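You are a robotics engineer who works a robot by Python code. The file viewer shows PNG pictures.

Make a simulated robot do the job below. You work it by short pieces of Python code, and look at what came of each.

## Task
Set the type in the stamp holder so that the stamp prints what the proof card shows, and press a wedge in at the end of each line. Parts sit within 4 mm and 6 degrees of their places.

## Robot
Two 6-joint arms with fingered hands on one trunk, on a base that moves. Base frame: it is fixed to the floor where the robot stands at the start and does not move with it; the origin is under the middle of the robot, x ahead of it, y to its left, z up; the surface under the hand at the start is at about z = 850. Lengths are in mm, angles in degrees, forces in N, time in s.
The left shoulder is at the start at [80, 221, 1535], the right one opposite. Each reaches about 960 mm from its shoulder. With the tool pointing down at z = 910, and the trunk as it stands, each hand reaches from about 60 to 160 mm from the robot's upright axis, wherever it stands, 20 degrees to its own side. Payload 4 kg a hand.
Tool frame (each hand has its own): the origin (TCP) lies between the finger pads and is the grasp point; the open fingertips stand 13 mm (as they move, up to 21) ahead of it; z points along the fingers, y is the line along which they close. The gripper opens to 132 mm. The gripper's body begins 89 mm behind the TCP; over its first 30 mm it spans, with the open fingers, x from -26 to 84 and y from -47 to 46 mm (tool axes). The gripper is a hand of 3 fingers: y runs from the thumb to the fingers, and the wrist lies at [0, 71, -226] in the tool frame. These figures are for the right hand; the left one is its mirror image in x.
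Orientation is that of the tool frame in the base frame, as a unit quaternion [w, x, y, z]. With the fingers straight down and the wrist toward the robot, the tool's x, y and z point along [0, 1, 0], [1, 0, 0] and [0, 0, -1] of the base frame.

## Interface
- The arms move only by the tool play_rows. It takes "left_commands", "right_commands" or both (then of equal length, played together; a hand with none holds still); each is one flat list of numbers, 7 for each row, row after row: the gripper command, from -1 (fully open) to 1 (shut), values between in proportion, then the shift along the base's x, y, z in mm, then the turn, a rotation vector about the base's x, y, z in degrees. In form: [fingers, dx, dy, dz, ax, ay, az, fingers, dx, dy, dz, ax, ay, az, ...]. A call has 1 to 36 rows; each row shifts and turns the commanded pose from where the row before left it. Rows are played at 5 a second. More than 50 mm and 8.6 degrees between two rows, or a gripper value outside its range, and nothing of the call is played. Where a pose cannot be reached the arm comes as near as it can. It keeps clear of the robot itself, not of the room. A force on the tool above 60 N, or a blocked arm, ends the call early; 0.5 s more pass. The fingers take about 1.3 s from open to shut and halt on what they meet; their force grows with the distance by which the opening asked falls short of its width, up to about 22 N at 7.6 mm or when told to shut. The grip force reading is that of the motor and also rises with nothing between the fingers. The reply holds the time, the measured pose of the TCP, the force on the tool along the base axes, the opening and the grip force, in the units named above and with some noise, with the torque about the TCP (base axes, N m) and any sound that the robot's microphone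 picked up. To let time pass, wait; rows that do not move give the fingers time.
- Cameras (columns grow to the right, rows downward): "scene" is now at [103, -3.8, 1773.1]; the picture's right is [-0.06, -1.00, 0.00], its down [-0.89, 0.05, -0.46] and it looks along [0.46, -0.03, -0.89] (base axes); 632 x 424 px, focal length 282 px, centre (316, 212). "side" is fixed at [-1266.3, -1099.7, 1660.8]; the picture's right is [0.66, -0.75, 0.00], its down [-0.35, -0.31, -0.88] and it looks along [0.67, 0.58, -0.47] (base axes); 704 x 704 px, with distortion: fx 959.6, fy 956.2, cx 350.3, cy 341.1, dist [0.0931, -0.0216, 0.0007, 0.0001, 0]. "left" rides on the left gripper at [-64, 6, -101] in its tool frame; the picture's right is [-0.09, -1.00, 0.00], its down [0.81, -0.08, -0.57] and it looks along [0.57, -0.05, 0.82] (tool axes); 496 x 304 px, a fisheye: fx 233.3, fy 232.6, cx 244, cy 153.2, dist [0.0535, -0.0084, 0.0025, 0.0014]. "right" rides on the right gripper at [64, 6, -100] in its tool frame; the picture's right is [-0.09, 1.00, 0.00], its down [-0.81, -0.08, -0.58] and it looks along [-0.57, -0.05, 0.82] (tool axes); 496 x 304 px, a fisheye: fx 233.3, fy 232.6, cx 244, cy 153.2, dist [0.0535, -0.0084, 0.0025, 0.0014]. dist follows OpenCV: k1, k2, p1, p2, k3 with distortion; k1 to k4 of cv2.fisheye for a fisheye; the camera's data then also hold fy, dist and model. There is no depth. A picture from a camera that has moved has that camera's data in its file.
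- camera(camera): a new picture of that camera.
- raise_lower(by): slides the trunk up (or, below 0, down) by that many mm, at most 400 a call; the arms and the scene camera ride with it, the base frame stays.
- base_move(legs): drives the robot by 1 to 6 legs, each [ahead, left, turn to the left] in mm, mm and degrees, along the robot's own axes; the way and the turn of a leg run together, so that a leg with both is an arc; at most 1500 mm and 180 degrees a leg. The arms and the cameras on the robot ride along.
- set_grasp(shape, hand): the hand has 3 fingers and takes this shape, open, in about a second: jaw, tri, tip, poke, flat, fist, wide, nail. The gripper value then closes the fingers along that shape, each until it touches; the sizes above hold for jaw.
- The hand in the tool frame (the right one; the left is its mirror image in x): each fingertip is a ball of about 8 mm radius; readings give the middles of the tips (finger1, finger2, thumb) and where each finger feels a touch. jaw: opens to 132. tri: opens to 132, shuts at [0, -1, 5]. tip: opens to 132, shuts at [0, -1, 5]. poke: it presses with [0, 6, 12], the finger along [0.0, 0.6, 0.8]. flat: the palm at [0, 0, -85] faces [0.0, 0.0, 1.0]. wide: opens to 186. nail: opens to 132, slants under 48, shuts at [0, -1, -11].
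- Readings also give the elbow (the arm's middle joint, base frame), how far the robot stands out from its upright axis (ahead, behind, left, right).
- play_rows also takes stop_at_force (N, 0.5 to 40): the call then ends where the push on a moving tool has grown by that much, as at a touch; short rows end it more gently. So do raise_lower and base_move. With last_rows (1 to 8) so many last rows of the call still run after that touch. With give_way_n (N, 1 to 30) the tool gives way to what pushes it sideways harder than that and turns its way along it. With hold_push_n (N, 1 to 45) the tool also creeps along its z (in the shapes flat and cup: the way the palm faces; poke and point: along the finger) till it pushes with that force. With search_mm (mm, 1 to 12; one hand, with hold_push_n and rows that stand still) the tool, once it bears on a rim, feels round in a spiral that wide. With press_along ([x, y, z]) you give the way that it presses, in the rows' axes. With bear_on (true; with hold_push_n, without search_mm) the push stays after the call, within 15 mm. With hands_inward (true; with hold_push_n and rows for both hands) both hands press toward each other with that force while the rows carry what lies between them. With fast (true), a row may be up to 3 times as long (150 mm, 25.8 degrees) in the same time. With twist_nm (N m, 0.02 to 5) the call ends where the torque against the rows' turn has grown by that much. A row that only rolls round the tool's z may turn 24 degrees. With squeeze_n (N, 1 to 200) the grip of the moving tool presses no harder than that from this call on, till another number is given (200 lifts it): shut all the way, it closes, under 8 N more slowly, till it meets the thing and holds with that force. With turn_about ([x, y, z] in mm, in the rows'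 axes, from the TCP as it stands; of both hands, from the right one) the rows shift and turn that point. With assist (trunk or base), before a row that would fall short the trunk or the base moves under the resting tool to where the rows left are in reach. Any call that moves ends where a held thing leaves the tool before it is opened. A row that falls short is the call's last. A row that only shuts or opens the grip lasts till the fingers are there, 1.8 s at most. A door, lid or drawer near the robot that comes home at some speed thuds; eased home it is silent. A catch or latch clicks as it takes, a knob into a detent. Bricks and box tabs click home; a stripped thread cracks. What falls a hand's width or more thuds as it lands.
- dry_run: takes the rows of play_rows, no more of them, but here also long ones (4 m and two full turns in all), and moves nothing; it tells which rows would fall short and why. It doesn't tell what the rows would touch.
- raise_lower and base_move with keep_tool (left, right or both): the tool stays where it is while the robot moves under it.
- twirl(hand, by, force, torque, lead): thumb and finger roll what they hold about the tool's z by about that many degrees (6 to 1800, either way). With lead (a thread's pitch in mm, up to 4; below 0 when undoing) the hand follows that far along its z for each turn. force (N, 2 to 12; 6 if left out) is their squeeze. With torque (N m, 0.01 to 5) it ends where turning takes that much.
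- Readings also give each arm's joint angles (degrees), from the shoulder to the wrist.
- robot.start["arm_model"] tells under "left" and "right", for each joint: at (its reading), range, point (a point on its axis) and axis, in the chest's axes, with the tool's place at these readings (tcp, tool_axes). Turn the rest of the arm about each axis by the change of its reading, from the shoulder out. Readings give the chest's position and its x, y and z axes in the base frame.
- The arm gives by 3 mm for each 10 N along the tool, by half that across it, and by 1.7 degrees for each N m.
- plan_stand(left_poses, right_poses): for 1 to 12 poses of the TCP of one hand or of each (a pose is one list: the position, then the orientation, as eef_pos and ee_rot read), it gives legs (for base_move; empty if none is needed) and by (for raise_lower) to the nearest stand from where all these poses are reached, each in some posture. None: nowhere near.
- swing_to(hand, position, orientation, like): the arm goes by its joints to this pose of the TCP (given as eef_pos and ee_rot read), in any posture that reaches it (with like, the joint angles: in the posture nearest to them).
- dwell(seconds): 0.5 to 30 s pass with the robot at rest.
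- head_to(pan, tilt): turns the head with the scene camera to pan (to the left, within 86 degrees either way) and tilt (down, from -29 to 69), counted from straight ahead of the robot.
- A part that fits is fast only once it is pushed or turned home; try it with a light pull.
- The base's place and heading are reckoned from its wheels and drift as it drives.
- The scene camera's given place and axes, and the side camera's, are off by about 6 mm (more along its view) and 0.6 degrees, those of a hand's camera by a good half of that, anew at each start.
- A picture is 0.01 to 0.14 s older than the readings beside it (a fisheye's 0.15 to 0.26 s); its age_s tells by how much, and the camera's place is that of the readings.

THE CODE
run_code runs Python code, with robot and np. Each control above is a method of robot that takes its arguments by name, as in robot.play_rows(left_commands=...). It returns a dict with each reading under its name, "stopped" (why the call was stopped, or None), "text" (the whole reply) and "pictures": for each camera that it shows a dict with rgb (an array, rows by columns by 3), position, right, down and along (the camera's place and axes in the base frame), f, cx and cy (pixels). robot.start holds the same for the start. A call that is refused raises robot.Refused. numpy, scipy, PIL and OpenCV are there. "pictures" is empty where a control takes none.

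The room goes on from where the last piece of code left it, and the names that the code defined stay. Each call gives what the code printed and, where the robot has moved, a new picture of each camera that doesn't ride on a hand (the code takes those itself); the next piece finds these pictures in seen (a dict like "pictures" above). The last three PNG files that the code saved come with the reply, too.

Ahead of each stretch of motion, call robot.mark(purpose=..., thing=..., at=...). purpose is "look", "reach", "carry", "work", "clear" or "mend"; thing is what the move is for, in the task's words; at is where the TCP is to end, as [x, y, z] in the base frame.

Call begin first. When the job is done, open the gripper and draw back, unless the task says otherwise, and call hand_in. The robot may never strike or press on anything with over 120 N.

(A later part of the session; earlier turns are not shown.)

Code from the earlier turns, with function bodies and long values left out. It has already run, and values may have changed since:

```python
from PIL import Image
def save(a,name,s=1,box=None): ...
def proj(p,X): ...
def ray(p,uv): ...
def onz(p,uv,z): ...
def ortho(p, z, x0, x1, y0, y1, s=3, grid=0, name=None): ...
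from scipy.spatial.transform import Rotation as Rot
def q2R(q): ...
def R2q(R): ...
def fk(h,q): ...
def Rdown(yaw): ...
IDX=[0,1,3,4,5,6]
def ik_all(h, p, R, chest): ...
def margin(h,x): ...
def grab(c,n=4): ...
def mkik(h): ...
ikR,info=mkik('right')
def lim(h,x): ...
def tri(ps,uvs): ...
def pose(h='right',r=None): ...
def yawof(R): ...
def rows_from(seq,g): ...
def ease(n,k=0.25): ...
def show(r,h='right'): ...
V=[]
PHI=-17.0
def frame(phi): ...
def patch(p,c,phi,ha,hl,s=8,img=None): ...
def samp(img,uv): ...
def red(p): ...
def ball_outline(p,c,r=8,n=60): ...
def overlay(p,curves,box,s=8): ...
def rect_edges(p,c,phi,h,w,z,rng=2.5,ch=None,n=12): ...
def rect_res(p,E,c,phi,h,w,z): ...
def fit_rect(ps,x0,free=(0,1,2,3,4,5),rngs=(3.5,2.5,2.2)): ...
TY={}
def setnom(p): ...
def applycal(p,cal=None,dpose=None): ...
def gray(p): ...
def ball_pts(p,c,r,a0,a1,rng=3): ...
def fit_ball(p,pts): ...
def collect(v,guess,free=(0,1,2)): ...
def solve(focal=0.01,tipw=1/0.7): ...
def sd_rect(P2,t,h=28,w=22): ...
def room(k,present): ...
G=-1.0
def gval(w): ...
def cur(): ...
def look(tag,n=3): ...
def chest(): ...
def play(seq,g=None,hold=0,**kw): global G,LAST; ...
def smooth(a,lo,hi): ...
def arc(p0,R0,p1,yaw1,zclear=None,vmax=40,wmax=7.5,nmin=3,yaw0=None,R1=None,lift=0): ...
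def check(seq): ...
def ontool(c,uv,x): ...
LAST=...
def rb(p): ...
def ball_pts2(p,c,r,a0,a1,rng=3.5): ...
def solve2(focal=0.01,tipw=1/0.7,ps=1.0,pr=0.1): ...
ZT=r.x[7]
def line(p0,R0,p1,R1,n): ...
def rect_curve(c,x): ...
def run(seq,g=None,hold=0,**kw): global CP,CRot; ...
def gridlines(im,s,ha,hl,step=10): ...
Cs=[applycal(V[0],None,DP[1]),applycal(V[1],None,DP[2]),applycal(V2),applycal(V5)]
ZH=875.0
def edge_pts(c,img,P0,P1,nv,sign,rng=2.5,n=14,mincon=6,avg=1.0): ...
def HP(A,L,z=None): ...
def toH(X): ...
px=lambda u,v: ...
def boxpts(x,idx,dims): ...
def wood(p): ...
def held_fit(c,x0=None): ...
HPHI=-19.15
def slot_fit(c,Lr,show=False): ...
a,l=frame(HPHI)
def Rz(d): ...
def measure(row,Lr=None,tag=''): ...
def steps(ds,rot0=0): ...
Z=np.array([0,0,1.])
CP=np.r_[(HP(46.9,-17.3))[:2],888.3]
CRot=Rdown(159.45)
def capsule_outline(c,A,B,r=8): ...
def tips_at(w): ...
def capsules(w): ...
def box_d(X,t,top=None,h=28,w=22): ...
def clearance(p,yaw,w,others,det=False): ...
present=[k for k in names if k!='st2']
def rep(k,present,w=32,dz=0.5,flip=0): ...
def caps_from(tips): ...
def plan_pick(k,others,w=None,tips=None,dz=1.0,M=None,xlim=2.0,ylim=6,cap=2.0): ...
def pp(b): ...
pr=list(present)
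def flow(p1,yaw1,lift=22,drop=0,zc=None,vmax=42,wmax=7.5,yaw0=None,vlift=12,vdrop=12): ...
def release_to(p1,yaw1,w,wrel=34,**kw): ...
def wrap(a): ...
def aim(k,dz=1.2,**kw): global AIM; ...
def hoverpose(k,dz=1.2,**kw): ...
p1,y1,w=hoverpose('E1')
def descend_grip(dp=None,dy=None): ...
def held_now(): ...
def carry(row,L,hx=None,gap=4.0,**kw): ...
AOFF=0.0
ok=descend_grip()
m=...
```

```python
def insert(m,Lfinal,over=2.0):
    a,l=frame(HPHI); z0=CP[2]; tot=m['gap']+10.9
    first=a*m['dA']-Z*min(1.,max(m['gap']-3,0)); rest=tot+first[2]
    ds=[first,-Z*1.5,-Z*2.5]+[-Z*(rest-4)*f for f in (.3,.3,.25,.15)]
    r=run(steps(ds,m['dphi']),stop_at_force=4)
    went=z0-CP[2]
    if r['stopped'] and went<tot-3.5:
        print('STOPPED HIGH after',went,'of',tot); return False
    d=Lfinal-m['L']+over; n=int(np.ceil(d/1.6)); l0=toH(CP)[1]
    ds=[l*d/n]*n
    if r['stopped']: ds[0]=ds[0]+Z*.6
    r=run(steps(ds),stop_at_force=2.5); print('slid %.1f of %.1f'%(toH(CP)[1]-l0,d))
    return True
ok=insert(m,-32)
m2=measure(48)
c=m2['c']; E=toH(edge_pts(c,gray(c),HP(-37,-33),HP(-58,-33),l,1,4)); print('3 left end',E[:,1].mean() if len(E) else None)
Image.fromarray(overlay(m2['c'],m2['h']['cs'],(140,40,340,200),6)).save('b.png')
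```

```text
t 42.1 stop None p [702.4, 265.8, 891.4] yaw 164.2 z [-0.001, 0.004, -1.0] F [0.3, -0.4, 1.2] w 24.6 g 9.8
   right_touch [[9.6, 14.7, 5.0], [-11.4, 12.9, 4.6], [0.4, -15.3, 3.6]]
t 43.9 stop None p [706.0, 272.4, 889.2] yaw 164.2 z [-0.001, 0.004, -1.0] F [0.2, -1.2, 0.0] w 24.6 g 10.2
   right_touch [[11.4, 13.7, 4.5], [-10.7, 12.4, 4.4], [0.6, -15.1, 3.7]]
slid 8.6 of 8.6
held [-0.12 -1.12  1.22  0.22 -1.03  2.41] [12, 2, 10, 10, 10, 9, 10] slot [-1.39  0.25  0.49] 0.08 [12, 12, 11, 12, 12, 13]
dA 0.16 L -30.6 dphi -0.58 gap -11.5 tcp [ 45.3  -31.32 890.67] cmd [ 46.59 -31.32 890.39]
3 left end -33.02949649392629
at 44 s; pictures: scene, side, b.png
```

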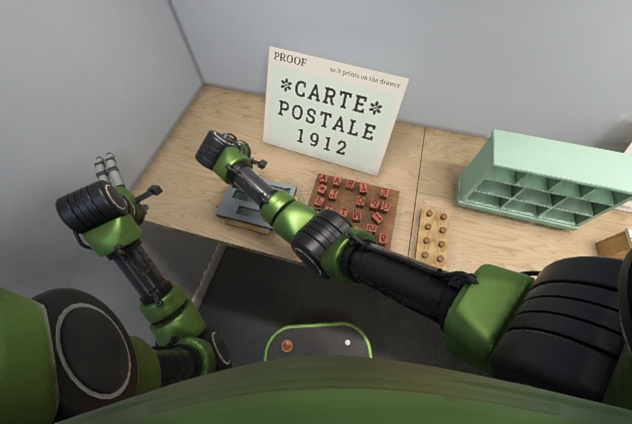

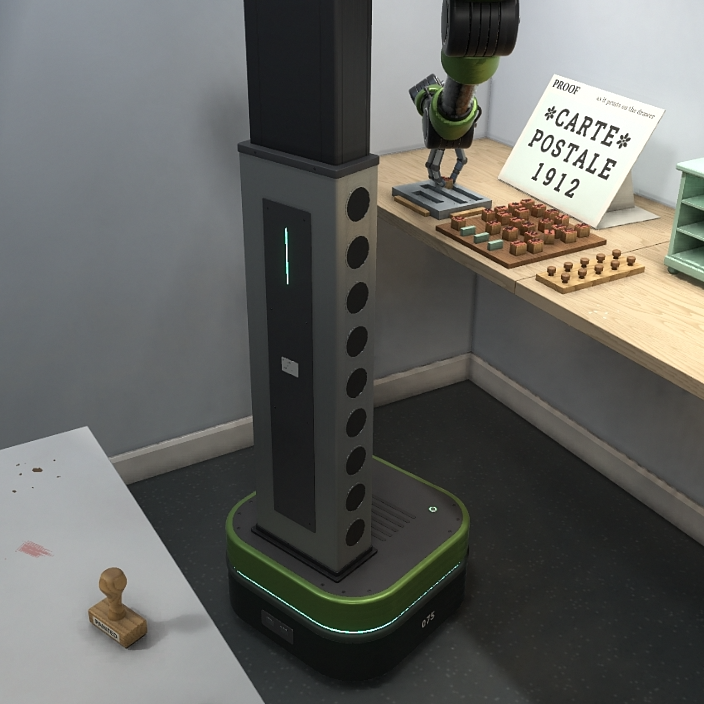

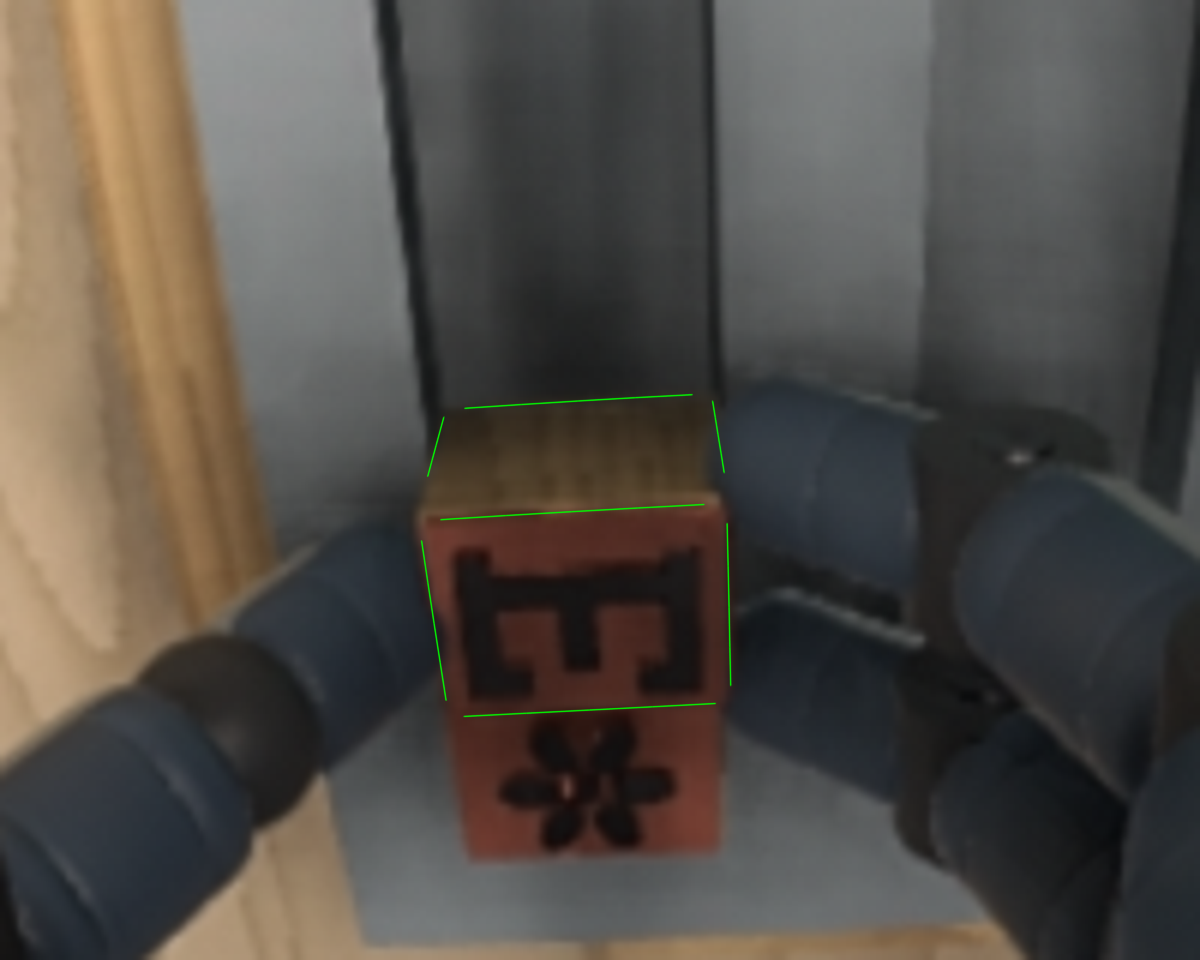

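```python
_plan=plan_pick
def aim(k,dz=1.0,**kw):
    global AIM
    c=look('hover '+k); x,Es,e=fit_rect([c],TY[k],free=(0,1,2),rngs=(4,2.5,2)); n=[int((Es[0][:,0]==i).sum()) for i in range(4)]
    d=x[:3]-TY[k][:3]; M={j:TY[j]+np.r_[d[:2],0,0,0,0] for j in present}; M[k]=x; seenn=[]
    for j in present:
        if j!=k and np.linalg.norm(TY[j][:2]-x[:2])<62:
            try: xj,Ej,ej=fit_rect([c],M[j],free=(0,1,2),rngs=(2.5,2))
            except Exception: continue
            nj=[int((Ej[0][:,0]==i).sum()) for i in range(4)]
            if min(nj)>=7 and ej<.2: seenn.append((j,(xj-M[j])[:3].round(1).tolist())); M[j]=xj
    tips=0.4*c['tips']+0.6*(tips_at(66*(1-G))+[0,0,.3])
    b=plan_pick(k,present,tips=tips,dz=dz,M=M,**kw)
    dp=b['p']-c['tcp']; dp[2]=0.4*dp[2]+0.6*(b['p'][2]-CP[2]); dy=wrap(b['yaw']-yawof(c['R']))
    print(k,'seen-map',d,n,round(e,2),'nbrs',seenn); print(pp(b),'dp',dp,'dyaw %.1f'%dy,'tips',c['tips'].tolist(),'cam-cmd',c['tcp']-CP)
    AIM=dict(k=k,c=c,x=x,M=M,b=b,dp=dp,dy=dy,ok=min(n)>=6 and e<.25 and np.abs(d[:2]).max()<4 and min(b['own'],b['oth'])>0.6,tips=tips)
    cs=[rect_curve(c,M[j]) for j in M if np.linalg.norm(M[j][:2]-x[:2])<62]+[ball_outline(c,c['tcp']+c['R']@t) for t in tips]
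    Image.fromarray(overlay(c,cs,(100,30,380,210),3.)).save('aim.png'); return AIM
def LF(row,i): return -8.4-22*i-(33 if row==-48 else 0)
def goto(k,label,**kw):
    p1,y1,w=hoverpose(k)
    robot.mark(purpose='reach',thing='type '+label,at=[*p1[:2],888])
    release_to(p1,y1,w,wrel=34 if w!=33 and w!=32 else w,**kw); return aim(k)
def take(label,row,i,**kw):
    if not descend_grip(): print('GRIP FAILED'); return None
    h=held_now(); hx=h['x'].copy(); hx[:3]=[0.5*hx[0],-0.7,1.0]
    robot.mark(purpose='carry',thing=f'type {label} to line {2-row//48}',at=HP(row,LF(row,i),890).tolist())
    carry(row,LF(row,i)-7.5,hx,gap=4.5,**kw)
    m=measure(row); Image.fromarray(overlay(m['c'],m['h']['cs'],(140,40,340,200),4)).save('hov.png'); return m
def good(m): return m is not None and abs(m['dA'])<3 and abs(m['dphi'])<3 and 2.5<m['gap']<8 and m['sf'][1]<.2 and np.abs(m['h']['x'][3:5]).max()<3.5
def setin(m,row,i,over=1.2):
    ok=insert(m,LF(row,i),over); m2=measure(row)
    Image.fromarray(overlay(m2['c'],m2['h']['cs'],(140,40,340,240),4)).save('set.png'); return ok
A_=goto('T1','T')
if A_['ok']:
    m=take('T',48,2)
    if good(m): setin(m,48,2)
```

```text
t 48.4 stop None p [593.2, 24.7, 907.3] yaw 165.0 z [0.005, 0.004, -1.0] F [-0.6, 0.1, -1.2] w 33.1 g 0.1
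T1 seen-map [-1.12 -0.42  0.24] [12, 12, 9, 12] 0.17 nbrs [('L', [0.2, -0.1, 0.4]), ('F', [0.6, -0.0, 1.2])]
{'sc': 1.7, 'w': None, 'dyaw': 6.0, 'ox': 0.5, 'oy': 0.4, 'own': 2.7, 'oth': 2.1, 'p': array([593.33,  25.17, 888.15]), 'yaw': 165.5} dp [ -0.22  -1.04 -20.26] dyaw 0.3 tips [[11.5, 24.4, 5.6], [-11.5, 25.3, 4.7], [0.4, -25.7, 4.5]] cam-cmd [0.07 0.36 0.64]
t 50.0 stop None p [592.8, 24.6, 887.2] yaw 165.6 z [0.002, 0.004, -1.0] F [0.3, -0.1, -0.4] w 33.1 g 0.1
t 51.2 stop None p [592.9, 24.7, 887.2] yaw 165.6 z [0.005, 0.004, -1.0] F [-0.1, 0.5, -0.3] w 24.6 g 9.7
   right_touch [[10.1, 15.1, 4.9], [-11.6, 14.9, 4.6], [0.0, -13.5, 4.5]]
held [-0.32  0.36  1.5   3.1  -1.36  4.28] [12, 10, 10, 10, 2, 5, 8] 0.16
t 54.5 stop None p [697.6, 247.9, 903.6] yaw 165.0 z [0.003, 0.002, -1.0] F [0.1, -0.6, -0.1] w 24.8 g 9.7
   right_touch [[9.9, 15.0, 5.0], [-11.1, 14.2, 5.3], [0.3, -14.0, 3.8]]
held [ 0.1   0.01  1.02  1.18 -1.65  3.91] [12, 5, 10, 10, 10, 10, 10] slot [-0.62  0.46 -0.02] 0.07 [12, 12, 12, 12, 14, 14]
dA -0.02 L -56.9 dphi 0.12 gap 4.3 tcp [ 46.85 -57.6  905.8 ] cmd [ 47.31 -60.11 906.  ]
t 56.3 stop None p [697.1, 246.7, 890.9] yaw 165.0 z [0.003, 0.002, -1.0] F [-1.3, 0.2, -0.5] w 24.8 g 10.4
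   right_touch [[10.6, 14.8, 4.9], [-11.0, 14.8, 5.1], [0.3, -12.5, 3.4]]
t 57.6 stop None p [700.4, 251.6, 890.4] yaw 165.0 z [0.003, 0.002, -1.0] F [-0.3, -0.2, 0.6] w 24.8 g 10.1
   right_touch [[9.7, 15.1, 5.0], [-11.0, 13.8, 4.5], [0.1, -13.6, 3.8]]
slid 5.7 of 5.7
held [-0.4   0.11  1.78  0.61 -1.    3.6 ] [12, 0, 10, 10, 10, 9, 10] slot [-0.88  0.35 -0.77] 0.09 [12, 12, 12, 12, 14, 14]
dA -0.47 L -53.0 dphi -0.34 gap -12.2 tcp [ 47.41 -53.93 889.26] cmd [ 47.3  -54.45 890.78]
at 58 s; pictures: scene, side, aim.png, hov.png, set.png
```

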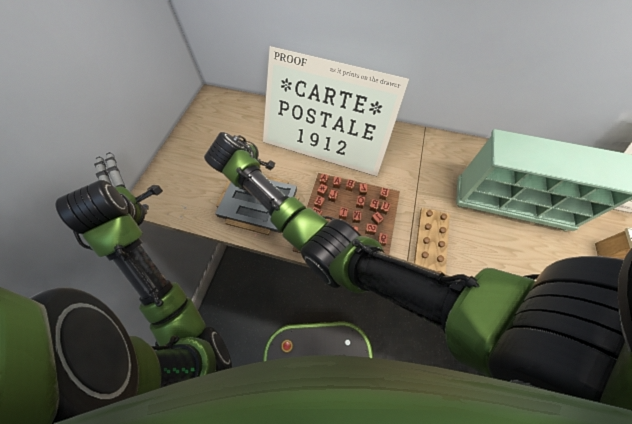

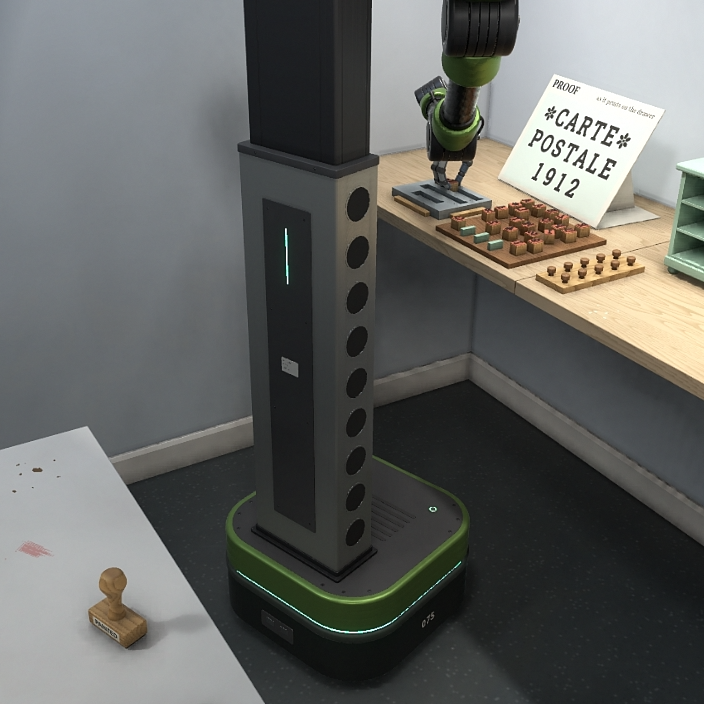

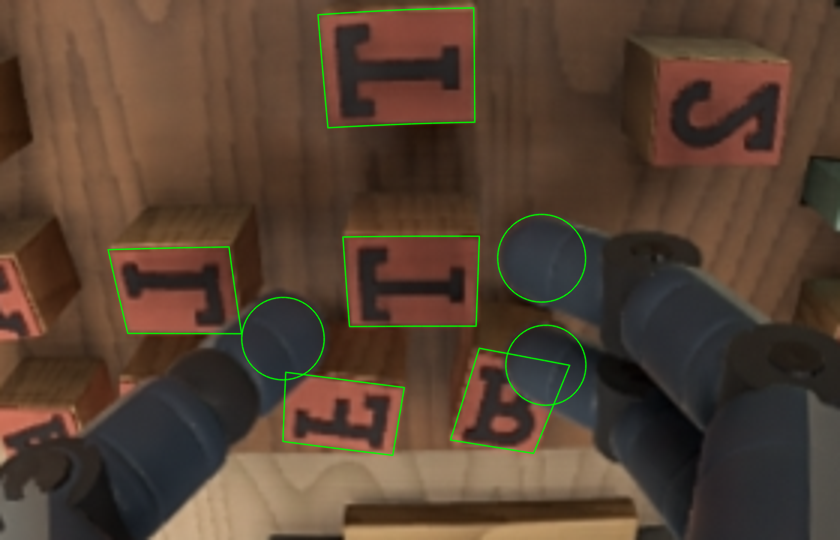

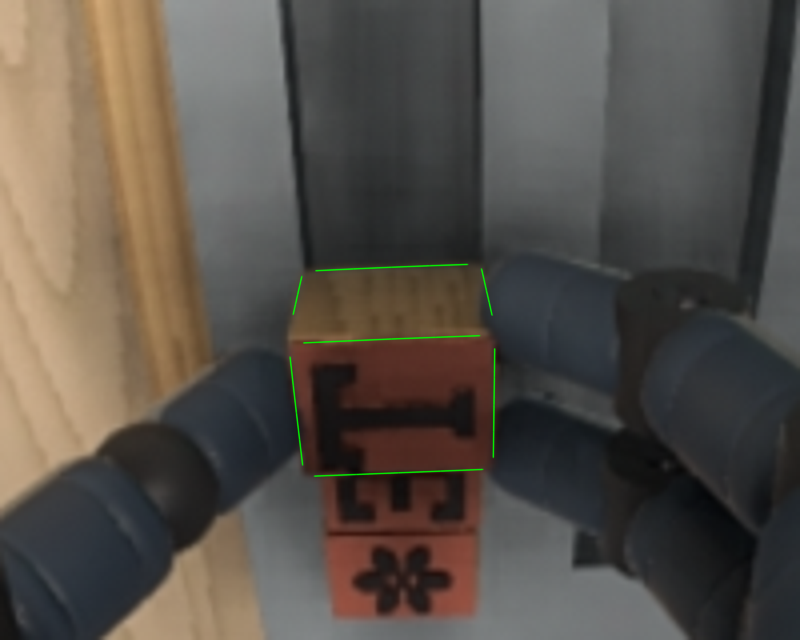

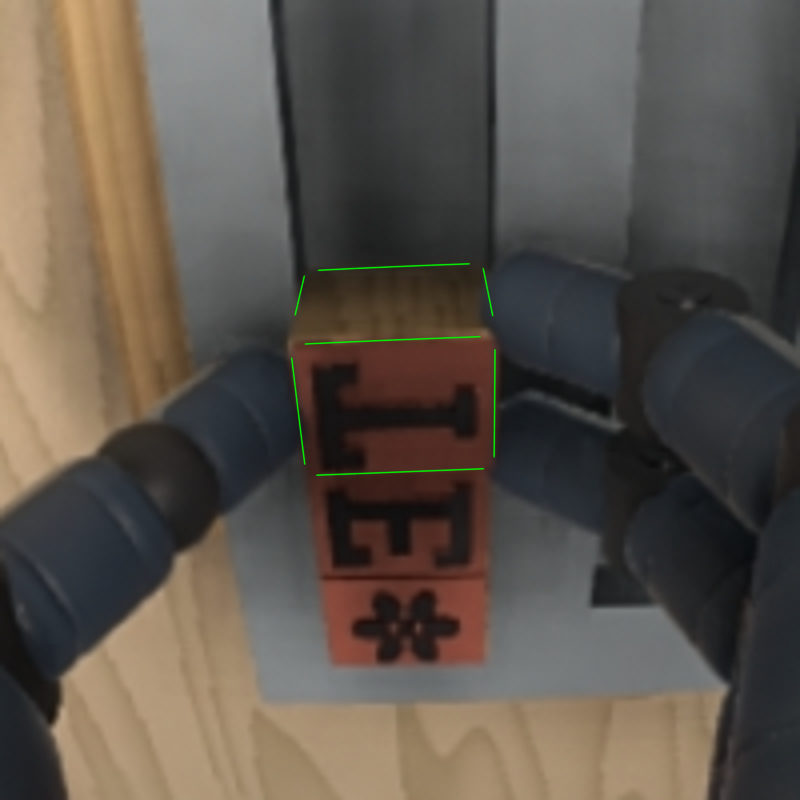

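```python
c=applycal(V[-1])
im1=gridlines(patch(c,HP(30,-30,888.6),HPHI,50,60,8),8,50,60); im2=gridlines(patch(c,HP(30,-30,874.5),HPHI,50,60,8),8,50,60)
Image.fromarray(np.vstack([im1[100:460],im2[480:]])).save('a.png')
E=toH(edge_pts(c,gray(c),HP(12,0,874.3),HP(6,0,874.3),l,1,4)); print('2 left end',E[:,1])
```

```text
2 left end [-0.24 -0.22 -0.2  -0.18 -0.17 -0.16 -0.15 -0.12 -0.11 -0.1  -0.09 -0.06 -0.05 -0.04]
at 58 s; pictures: a.png
```

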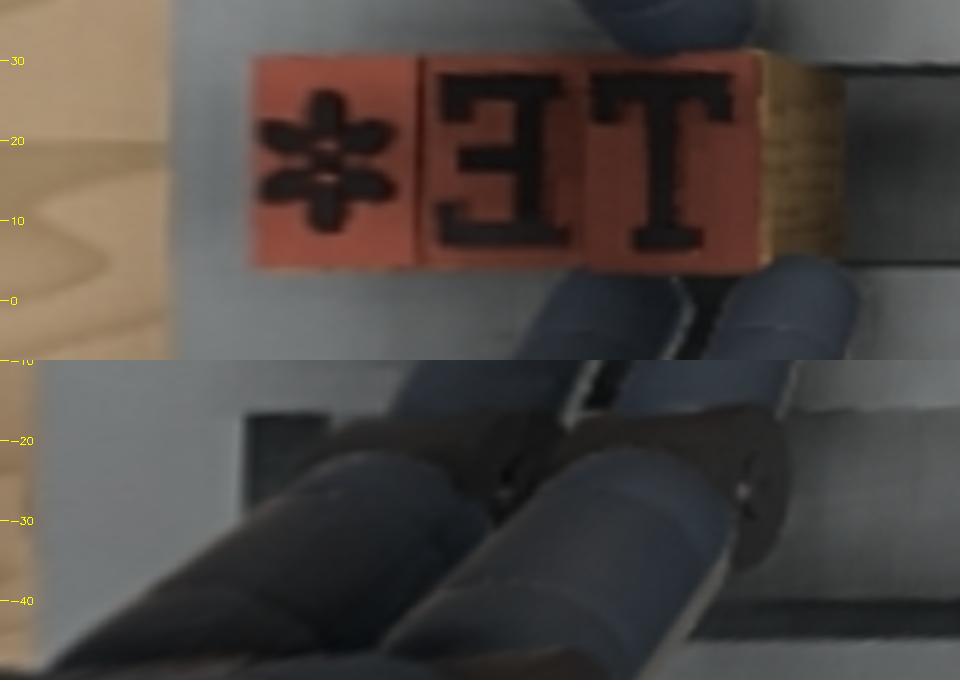

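```python
for vv in (V[-1],V[-2]):
    c=applycal(vv); sf=slot_fit(c,{48:-70,0:-70,-48:-70}); print(vv['tag'],'slot',sf[0])
    for L0,L1 in ((-5,-19),(-26,-36)):
        w=[]
        for sg in (1,-1):
            E=edge_pts(c,red(c),HP(47.3+sg*13.5,L0,887),HP(47.3+sg*13.5,L1,887),a*sg,-1,2.5,10,10); w.append(toH(E)[:,0].mean() if len(E) else np.nan)
        ww=w[0]-w[1]; D=c['position'][2]-887; print('width',ww,'-> z',c['position'][2]-D*27.6/ww,'rel holder',c['position'][2]-D*27.6/ww-ZH-sf[0][2])
    # depth from slot 3 near wall and slot 2 near wall
    for A,Aw,L0,L1 in ((-62.5,-54.5,-50,-100),(-14.5,-10,-75,-110)):
        E=edge_pts(c,gray(c),HP(Aw+sf[0][0],L0,ZH+sf[0][2]),HP(Aw+sf[0][0],L1,ZH+sf[0][2]),a,1,2.5,12); Aa=toH(E)[:,0].mean(); Ac=toH(c['position'])[0]; D=c['position'][2]-ZH-sf[0][2]
        At=toH(edge_pts(c,gray(c),HP(A+sf[0][0],L0,ZH+sf[0][2]),HP(A+sf[0][0],L1,ZH+sf[0][2]),a,-1,2.,12))[:,0].mean()
        print('depth',D*((At-Ac)/(Aa-Ac)-1))
sc=grab('side',6); save(sc['rgb'],'s.png',12,(405,150,495,225))
```

```text
slot [-0.84  0.32 -0.76]
width 27.005934134072696 -> z 884.5583954157407 rel holder 10.321263085851474
width 27.24582614261908 -> z 885.5571657036234 rel holder 11.320033373734095
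depth 11.899503798906572
depth 11.893033187395401
 slot [-0.63  0.45 -0.04]
width 27.173183456637588 -> z 884.9957585106306 rel holder 10.040312392638949
width 27.82201304038462 -> z 888.0182144575339 rel holder 13.062768339542227
depth 11.949535824761963
depth 11.908911256322051
at 58 s; pictures: s.png
```

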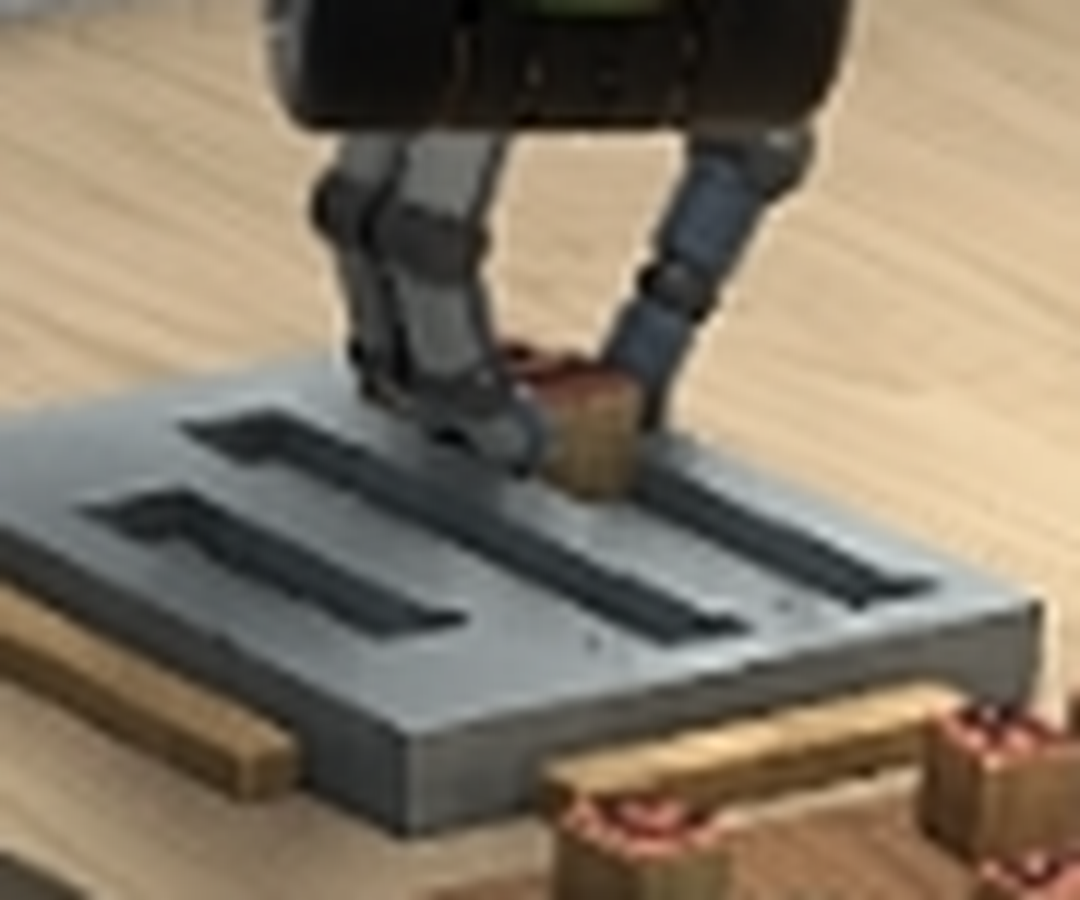

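```python
def fkb(x,ch):
    q=np.zeros(7); q[IDX]=x; p,R=fk('right',q); U,_,Vt=np.linalg.svd(R); return p+ch,U@Vt
def roll_path(p1,yaw1,lift=26,drop=10,nmax=33,wmax=10.5,up=12):
    ch=chest()+[0,0,3]; p0=CP.copy(); R0=CRot; R1=Rdown(yaw1); p1=np.array(p1,float)
    A=p0+Z*lift; D=p1+Z*drop; xa=ikR(A,R0,ch); xd=ikR(D,R1,ch)
    pa,Ra=fkb(xa,ch); pd,Rd=fkb(xd,ch); dense=[(p0+Z*lift*t,R0) for t in np.linspace(0,1,15)[:-1]]; vv=[12]*14
    for t in np.linspace(0,1,200):
        u=smooth(t,0,1); p,R=fkb(xa+(xd-xa)*u,ch); p=p+(A-pa)*(1-u)+(D-pd)*u+Z*up*np.sin(np.pi*t)**.7
        E=Rot.from_matrix(R0@Ra.T).as_rotvec()*(1-u)+Rot.from_matrix(R1@Rd.T).as_rotvec()*u
        dense.append((p,Rot.from_rotvec(E).as_matrix()@R)); vv.append(12+28*min(1,min(t,1-t)/.15))
    dense+=[(D-Z*drop*t,R1) for t in np.linspace(0,1,10)[1:]]; vv+=[12]*9
    cc=np.r_[0,np.cumsum([max(np.linalg.norm(b[0]-a_[0])/v,np.degrees(Rot.from_matrix(b[1]@a_[1].T).magnitude())/wmax)+1e-6 for a_,b,v in zip(dense[:-1],dense[1:],vv)])]
    n=min(nmax,int(np.ceil(cc[-1]+1.2))); s=ease(n,1.2/n)*cc[-1]
    from scipy.spatial.transform import Slerp
    sl=Slerp(cc,Rot.from_matrix([d[1] for d in dense])); PP=np.array([d[0] for d in dense])
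    seq=[(np.array([np.interp(si,cc,PP[:,j]) for j in range(3)]),sl(min(si,cc[-1])).as_matrix()) for si in s]
    seq[0]=(p0,R0); seq[-1]=(p1,R1); print('joints',xa,xd); return seq
p1,y1,w=hoverpose('R'); y1-=360
seq=roll_path(p1,y1,nmax=31)
rw=np.array(rows_from(seq,0.5)).reshape(-1,7); print(len(rw),np.linalg.norm(rw[:,1:4],axis=1).max(),np.linalg.norm(rw[:,4:],axis=1).max(),check(seq))
for p,R in seq[::2]:
    tips=p+tips_at(34)@R.T; print(p,'low tip %.0f'%(tips[:,2].min()-8),'cam',p+R@[80,6,-100],'card %.0f'%(733+(p[2]-850)*.49-p[:2]@[.92,-.39]))
print(robot.dry_run(right_commands=rows_from(seq,0.5))['text'])
```

```text
joints [ -42.03   38.57   61.    -33.29  -77.46 -122.34] [-21.08   5.1  112.04  22.28 -83.6  148.54]
31 23.834741188503575 11.284029482770224 (np.float64(23.757623583874988), 'J7:24')
[699.59 251.27 890.78] low tip 878 cam [673.41 175.43 990.78] card 207
[699.59 251.27 909.04] low tip 896 cam [ 673.41  175.43 1009.04] card 216
[702.44 265.7  920.93] low tip 907 cam [ 660.03  179.67 1006.  ] card 225
[713.09 282.75 928.41] low tip 912 cam [644.23 193.54 989.52] card 226
[729.68 289.98 942.51] low tip 922 cam [635.81 212.29 982.38] card 220
[749.29 284.63 959.88] low tip 934 cam [635.75 230.77 985.25] card 208
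[768.35 266.06 976.49] low tip 947 cam [643.7  243.97 996.79] card 192
[783.07 235.77 988.62] low tip 956 cam [ 658.02  247.77 1014.2 ] card 172
[790.05 197.23 993.58] low tip 960 cam [ 675.93  239.66 1033.75] card 153
[786.76 155.24 990.28] low tip 957 cam [ 693.98  219.15 1051.47] card 138
[771.93 115.16 979.4 ] low tip 949 cam [ 708.44  187.75 1063.87] card 131
[745.7   82.01 963.3 ] low tip 937 cam [ 715.86  148.79 1068.59] card 134
[709.68  59.63 945.65] low tip 924 cam [ 713.58  106.79 1064.8 ] card 150
[666.71  50.09 930.74] low tip 914 cam [ 700.07   66.74 1053.4 ] card 179
[620.46  53.32 922.45] low tip 908 cam [ 675.17   33.21 1036.63] card 218
[585.68  63.02 913.52] low tip 900 cam [ 649.38   14.25 1013.52] card 250
every row is in reach
right fingertips at the last pose, as now bent (base frame): [[584.0, 39.0, 902.0], [564.0, 53.0, 903.0], [596.0, 80.0, 904.0]]
at 58 s; pictures: scene, side
```

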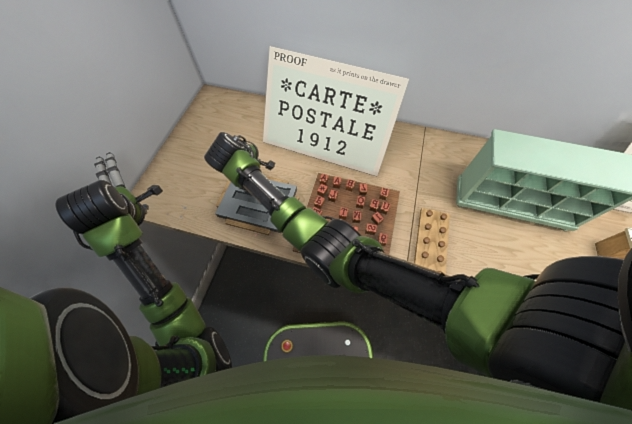

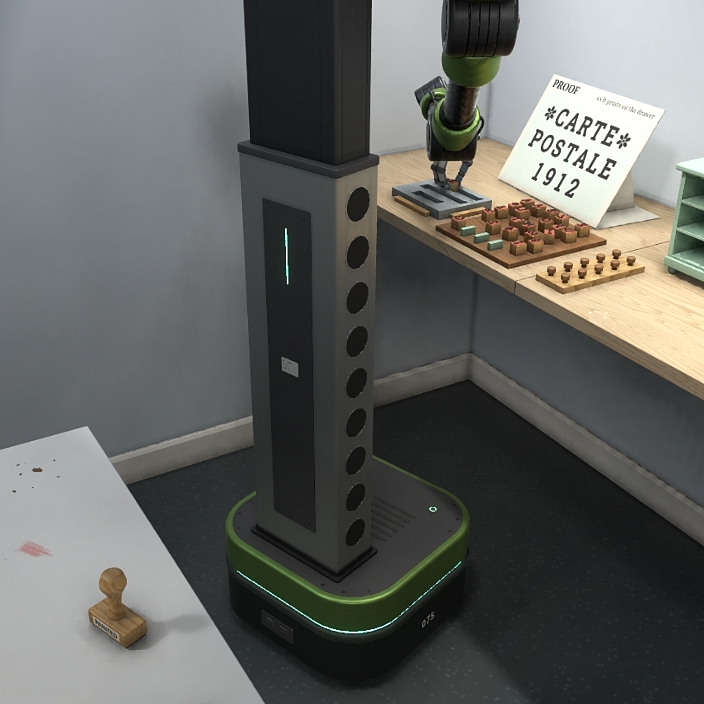

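```python
robot.mark(purpose='reach',thing='type R',at=[*p1[:2],888])
run([seq[0]]*2+seq,gval(33),hold=3,fast=True); print(LAST['right_joint angles'])
A_=aim('R'); print(A_['ok'])
```

```text
t 65.6 stop None p [584.4, 63.5, 906.7] yaw -123.2 z [-0.006, 0.002, -1.0] F [-0.3, -0.2, 0.0] w 32.1 g 0.1
[-21.6, 4.4, 0.0, 112.0, 22.2, -82.7, 148.6]
R seen-map [0.07 0.42 3.13] [7, 5, 7, 10] 0.07 nbrs [('F', [-0.3, -0.4, 0.5])]
{'sc': 2.1, 'w': None, 'dyaw': 0.0, 'ox': 0.0, 'oy': 0.0, 'own': 2.6, 'oth': 16.1, 'p': array([585.99,  63.73, 888.15]), 'yaw': 240.0} dp [  0.74  -1.06 -19.72] dyaw 3.2 tips [[12.2, 25.0, 5.2], [-11.8, 24.1, 5.4], [0.4, -24.9, 4.1]] cam-cmd [-0.44  1.76 -0.71]
False
at 66 s; pictures: scene, side, aim.png
```

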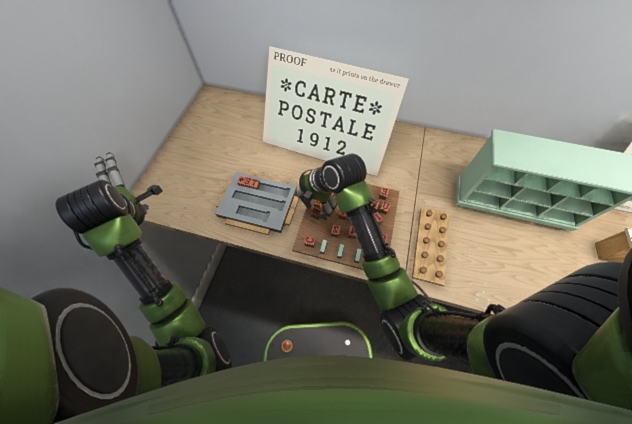

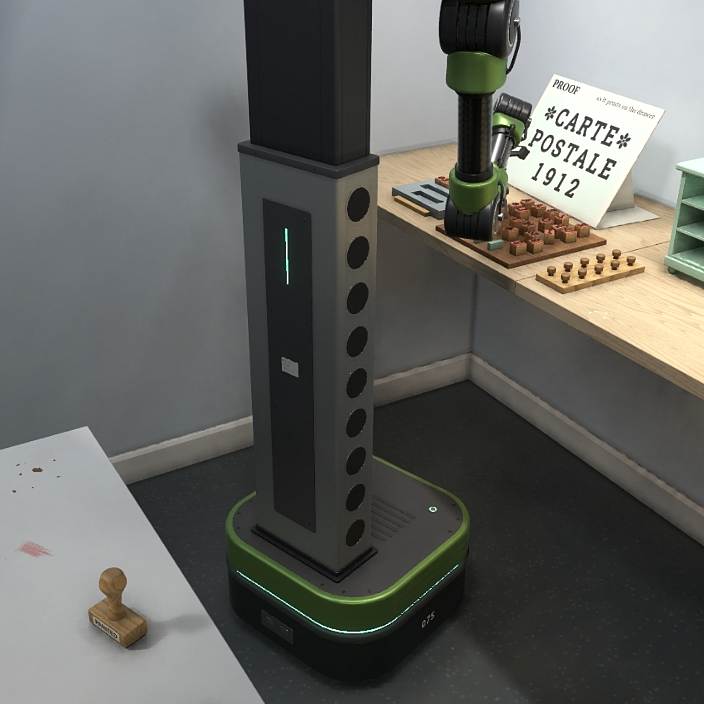

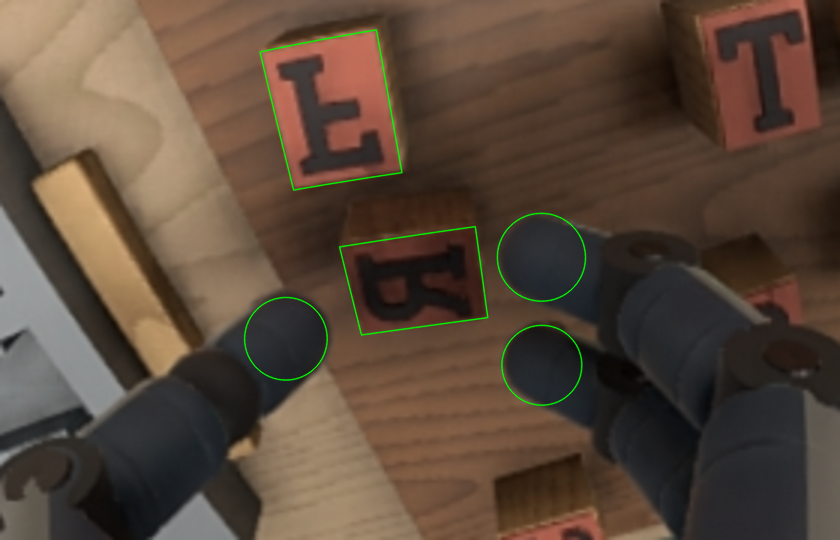

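```python
CORN=np.array([[i*11,j*14,26.5] for i in(1,-1) for j in (1,-1)])
def take_roll(label,row,i):
    if not descend_grip(): print('GRIP FAILED'); return None
    h=held_now(); hx=h['x'].copy(); hx[:3]=[np.clip(0.5*hx[0],-1,1),-0.7,1.0]; hx[5]=np.clip(hx[5],-4,4)
    yaw=HPHI+180+hx[5]; R=Rdown(yaw); p1=HP(row,LF(row,i)-8.5,ZH+4.5+25.5)-R@hx[:3]
    seq=roll_path(p1,yaw,lift=33,drop=16,nmax=33,up=14); ck=check(seq); assert ck[0]>0.5,ck
    low=[(p+CORN@R.T)[:,2].min() for p,R in seq]; print('low',np.round(low)); assert min(low[4:-3])>893
    robot.mark(purpose='carry',thing=f'type {label} to line {2-row//48}',at=HP(row,LF(row,i),890).tolist())
    run(seq,hold=3,fast=True)
    m=measure(row); Image.fromarray(overlay(m['c'],m['h']['cs'],(140,40,340,200),4)).save('hov.png'); return m
def insert(m,Lfinal,over=4.0):
    a,l=frame(HPHI); z0=CP[2]; tot=m['gap']+10.9
    first=a*m['dA']-Z*min(1.,max(m['gap']-3,0)); rest=tot+first[2]
    ds=[first,-Z*1.5,-Z*2.5]+[-Z*(rest-4)*f for f in (.3,.3,.25,.15)]
    r=run(steps(ds,m['dphi']),stop_at_force=4)
    went=z0-CP[2]
    if r['stopped'] and went<tot-3.5:
        print('STOPPED HIGH after',went,'of',tot); return False
    d=Lfinal-m['L']; l0=toH(CP)[1]; d1=max(d-2.5,0); n1=int(np.ceil(d1/2.5)); n2=int(np.ceil((d+over-d1)/1.2))
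    ds=[l*d1/max(n1,1)]*n1+[l*(d+over-d1)/n2]*n2
    if r['stopped']: ds[0]=ds[0]+Z*.6
    r=run(steps(ds),stop_at_force=2.5); print('slid %.1f, expected %.1f'%(toH(CP)[1]-l0,d))
    return True
def setin(m,row,i,over=4):
    ok=insert(m,LF(row,i),over); m2=measure(row)
    Image.fromarray(overlay(m2['c'],m2['h']['cs'],(140,40,340,260),4)).save('set.png'); return ok
m=take_roll('R',48,3)
if good(m): setin(m,48,3)
```

```text
t 67.2 stop None p [585.9, 62.4, 887.1] yaw -119.9 z [-0.006, 0.01, -1.0] F [-0.5, 0.5, 0.2] w 32.1 g 0.0
t 68.3 stop None p [585.8, 62.3, 886.8] yaw -119.9 z [-0.006, 0.01, -1.0] F [-0.3, -0.1, 0.1] w 25.1 g 9.8
   right_touch [[9.5, 14.7, 4.9], [-11.0, 14.7, 4.6], [-0.6, -13.7, 2.7]]
held [-1.43 -0.67  1.5   1.79 -0.79  1.52] [11, 11, 10, 10, 9, 9, 9] 0.2
joints [-20.62   5.86 111.81  24.25 -85.35 145.74] [ -40.91   34.67   68.78  -33.52  -81.65 -123.05]
low [862. 867. 879. 892. 898. 899. 901. 905. 912. 920. 928. 938. 947. 956. 964. 970. 974. 977. 975. 971. 966. 959. 950. 941. 932. 923. 915. 908. 903. 900. 899. 897. 885.
 880.]
t 75.6 stop None p [689.6, 224.2, 905.1] yaw 162.0 z [0.008, 0.003, -1.0] F [-0.7, 0.0, -0.3] w 23.9 g 10.1
   right_touch [[9.5, 14.6, 4.6], [-11.0, 14.1, 5.2], [0.4, -14.3, 3.6]]
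held [-2.08 -1.08  3.27  0.31 -0.98  1.29] [12, 1, 10, 10, 10, 10, 9] slot [-0.51  0.47 -0.36] 0.08 [14, 14, 14, 14, 14, 14]
dA -0.88 L -79.4 dphi 0.41 gap 2.0 tcp [ 47.02 -82.12 905.39] cmd [ 47.32 -83.63 906.  ]
at 76 s; pictures: scene, side, hov.png
```

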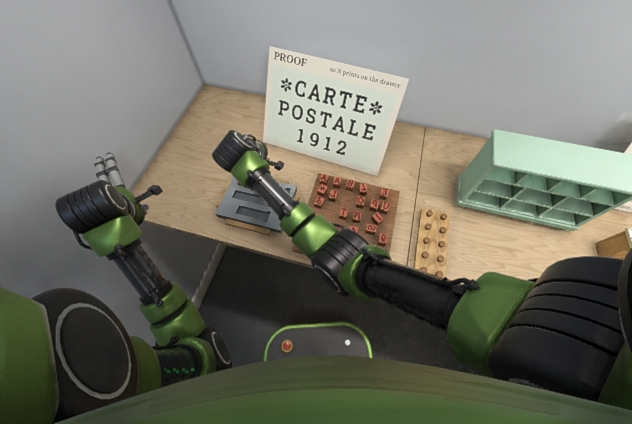

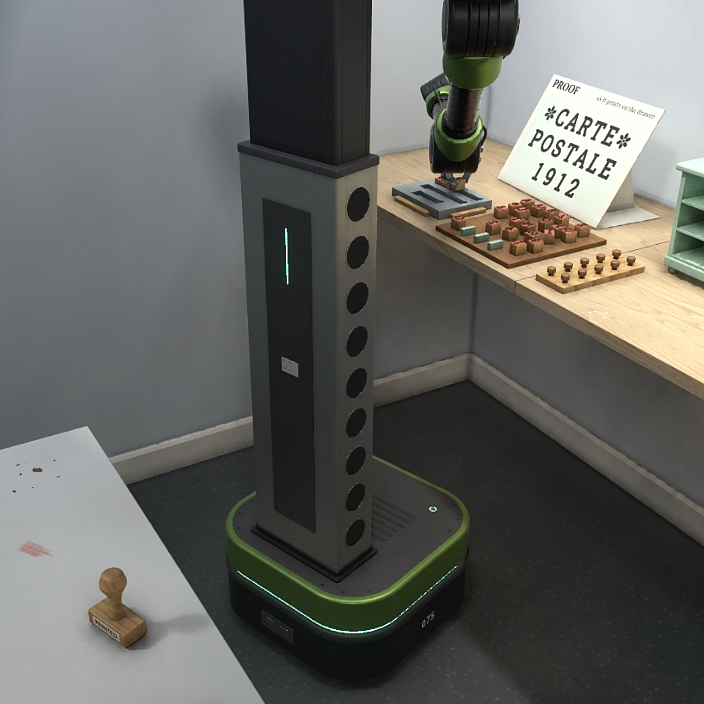

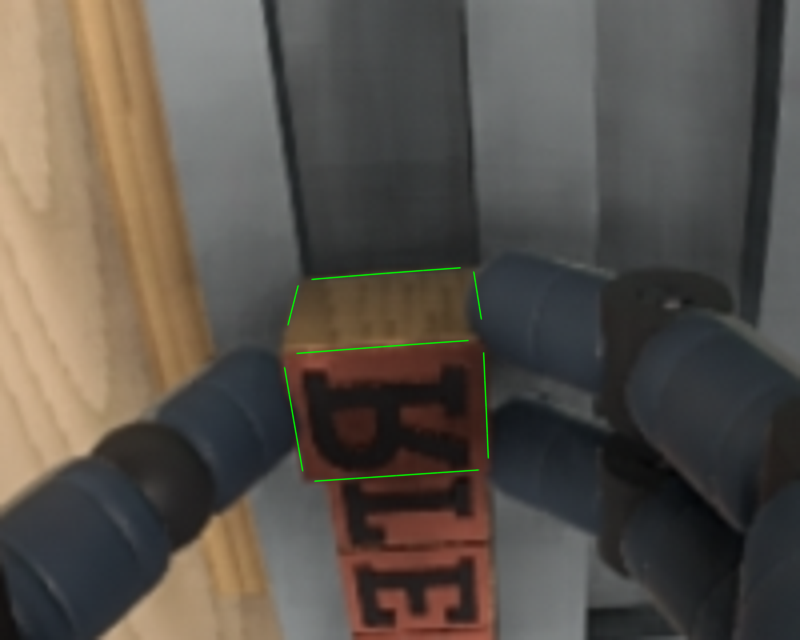

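```python
m['gap']=3.0
setin(m,48,3)
```

```text
t 77.5 stop None p [690.4, 224.5, 891.4] yaw 162.6 z [0.007, 0.0, -1.0] F [0.4, 0.6, 0.0] w 23.8 g 9.9
   right_touch [[9.7, 13.8, 4.9], [-11.2, 13.3, 4.8], [-0.4, -14.5, 3.5]]
t 79.8 stop stopped in row 8 (right hand): the force on the tool changed by as much as was asked; the commanded pose now lies on the row's line, as far along as the tool got p [692.1, 230.7, 891.3] yaw 162.6 z [0.007, 0.0, -1.0] F [-0.5, -2.6, 0.2] w 24.5 g 10.1
   right_touch [[9.5, 14.3, 5.7], [-10.7, 13.4, 5.2], [0.3, -13.9, 4.2]]
slid 7.3, expected 5.0
held [-1.77 -0.5   2.34  0.68 -0.72  0.95] [12, 2, 10, 10, 10, 10, 9] slot [-0.94  0.51 -0.38] 0.07 [13, 11, 12, 13, 14, 14]
dA -0.27 L -73.3 dphi -0.36 gap -11.4 tcp [ 46.44 -75.48 891.05] cmd [ 46.97 -76.34 891.3 ]
at 80 s; pictures: scene, side, set.png
```

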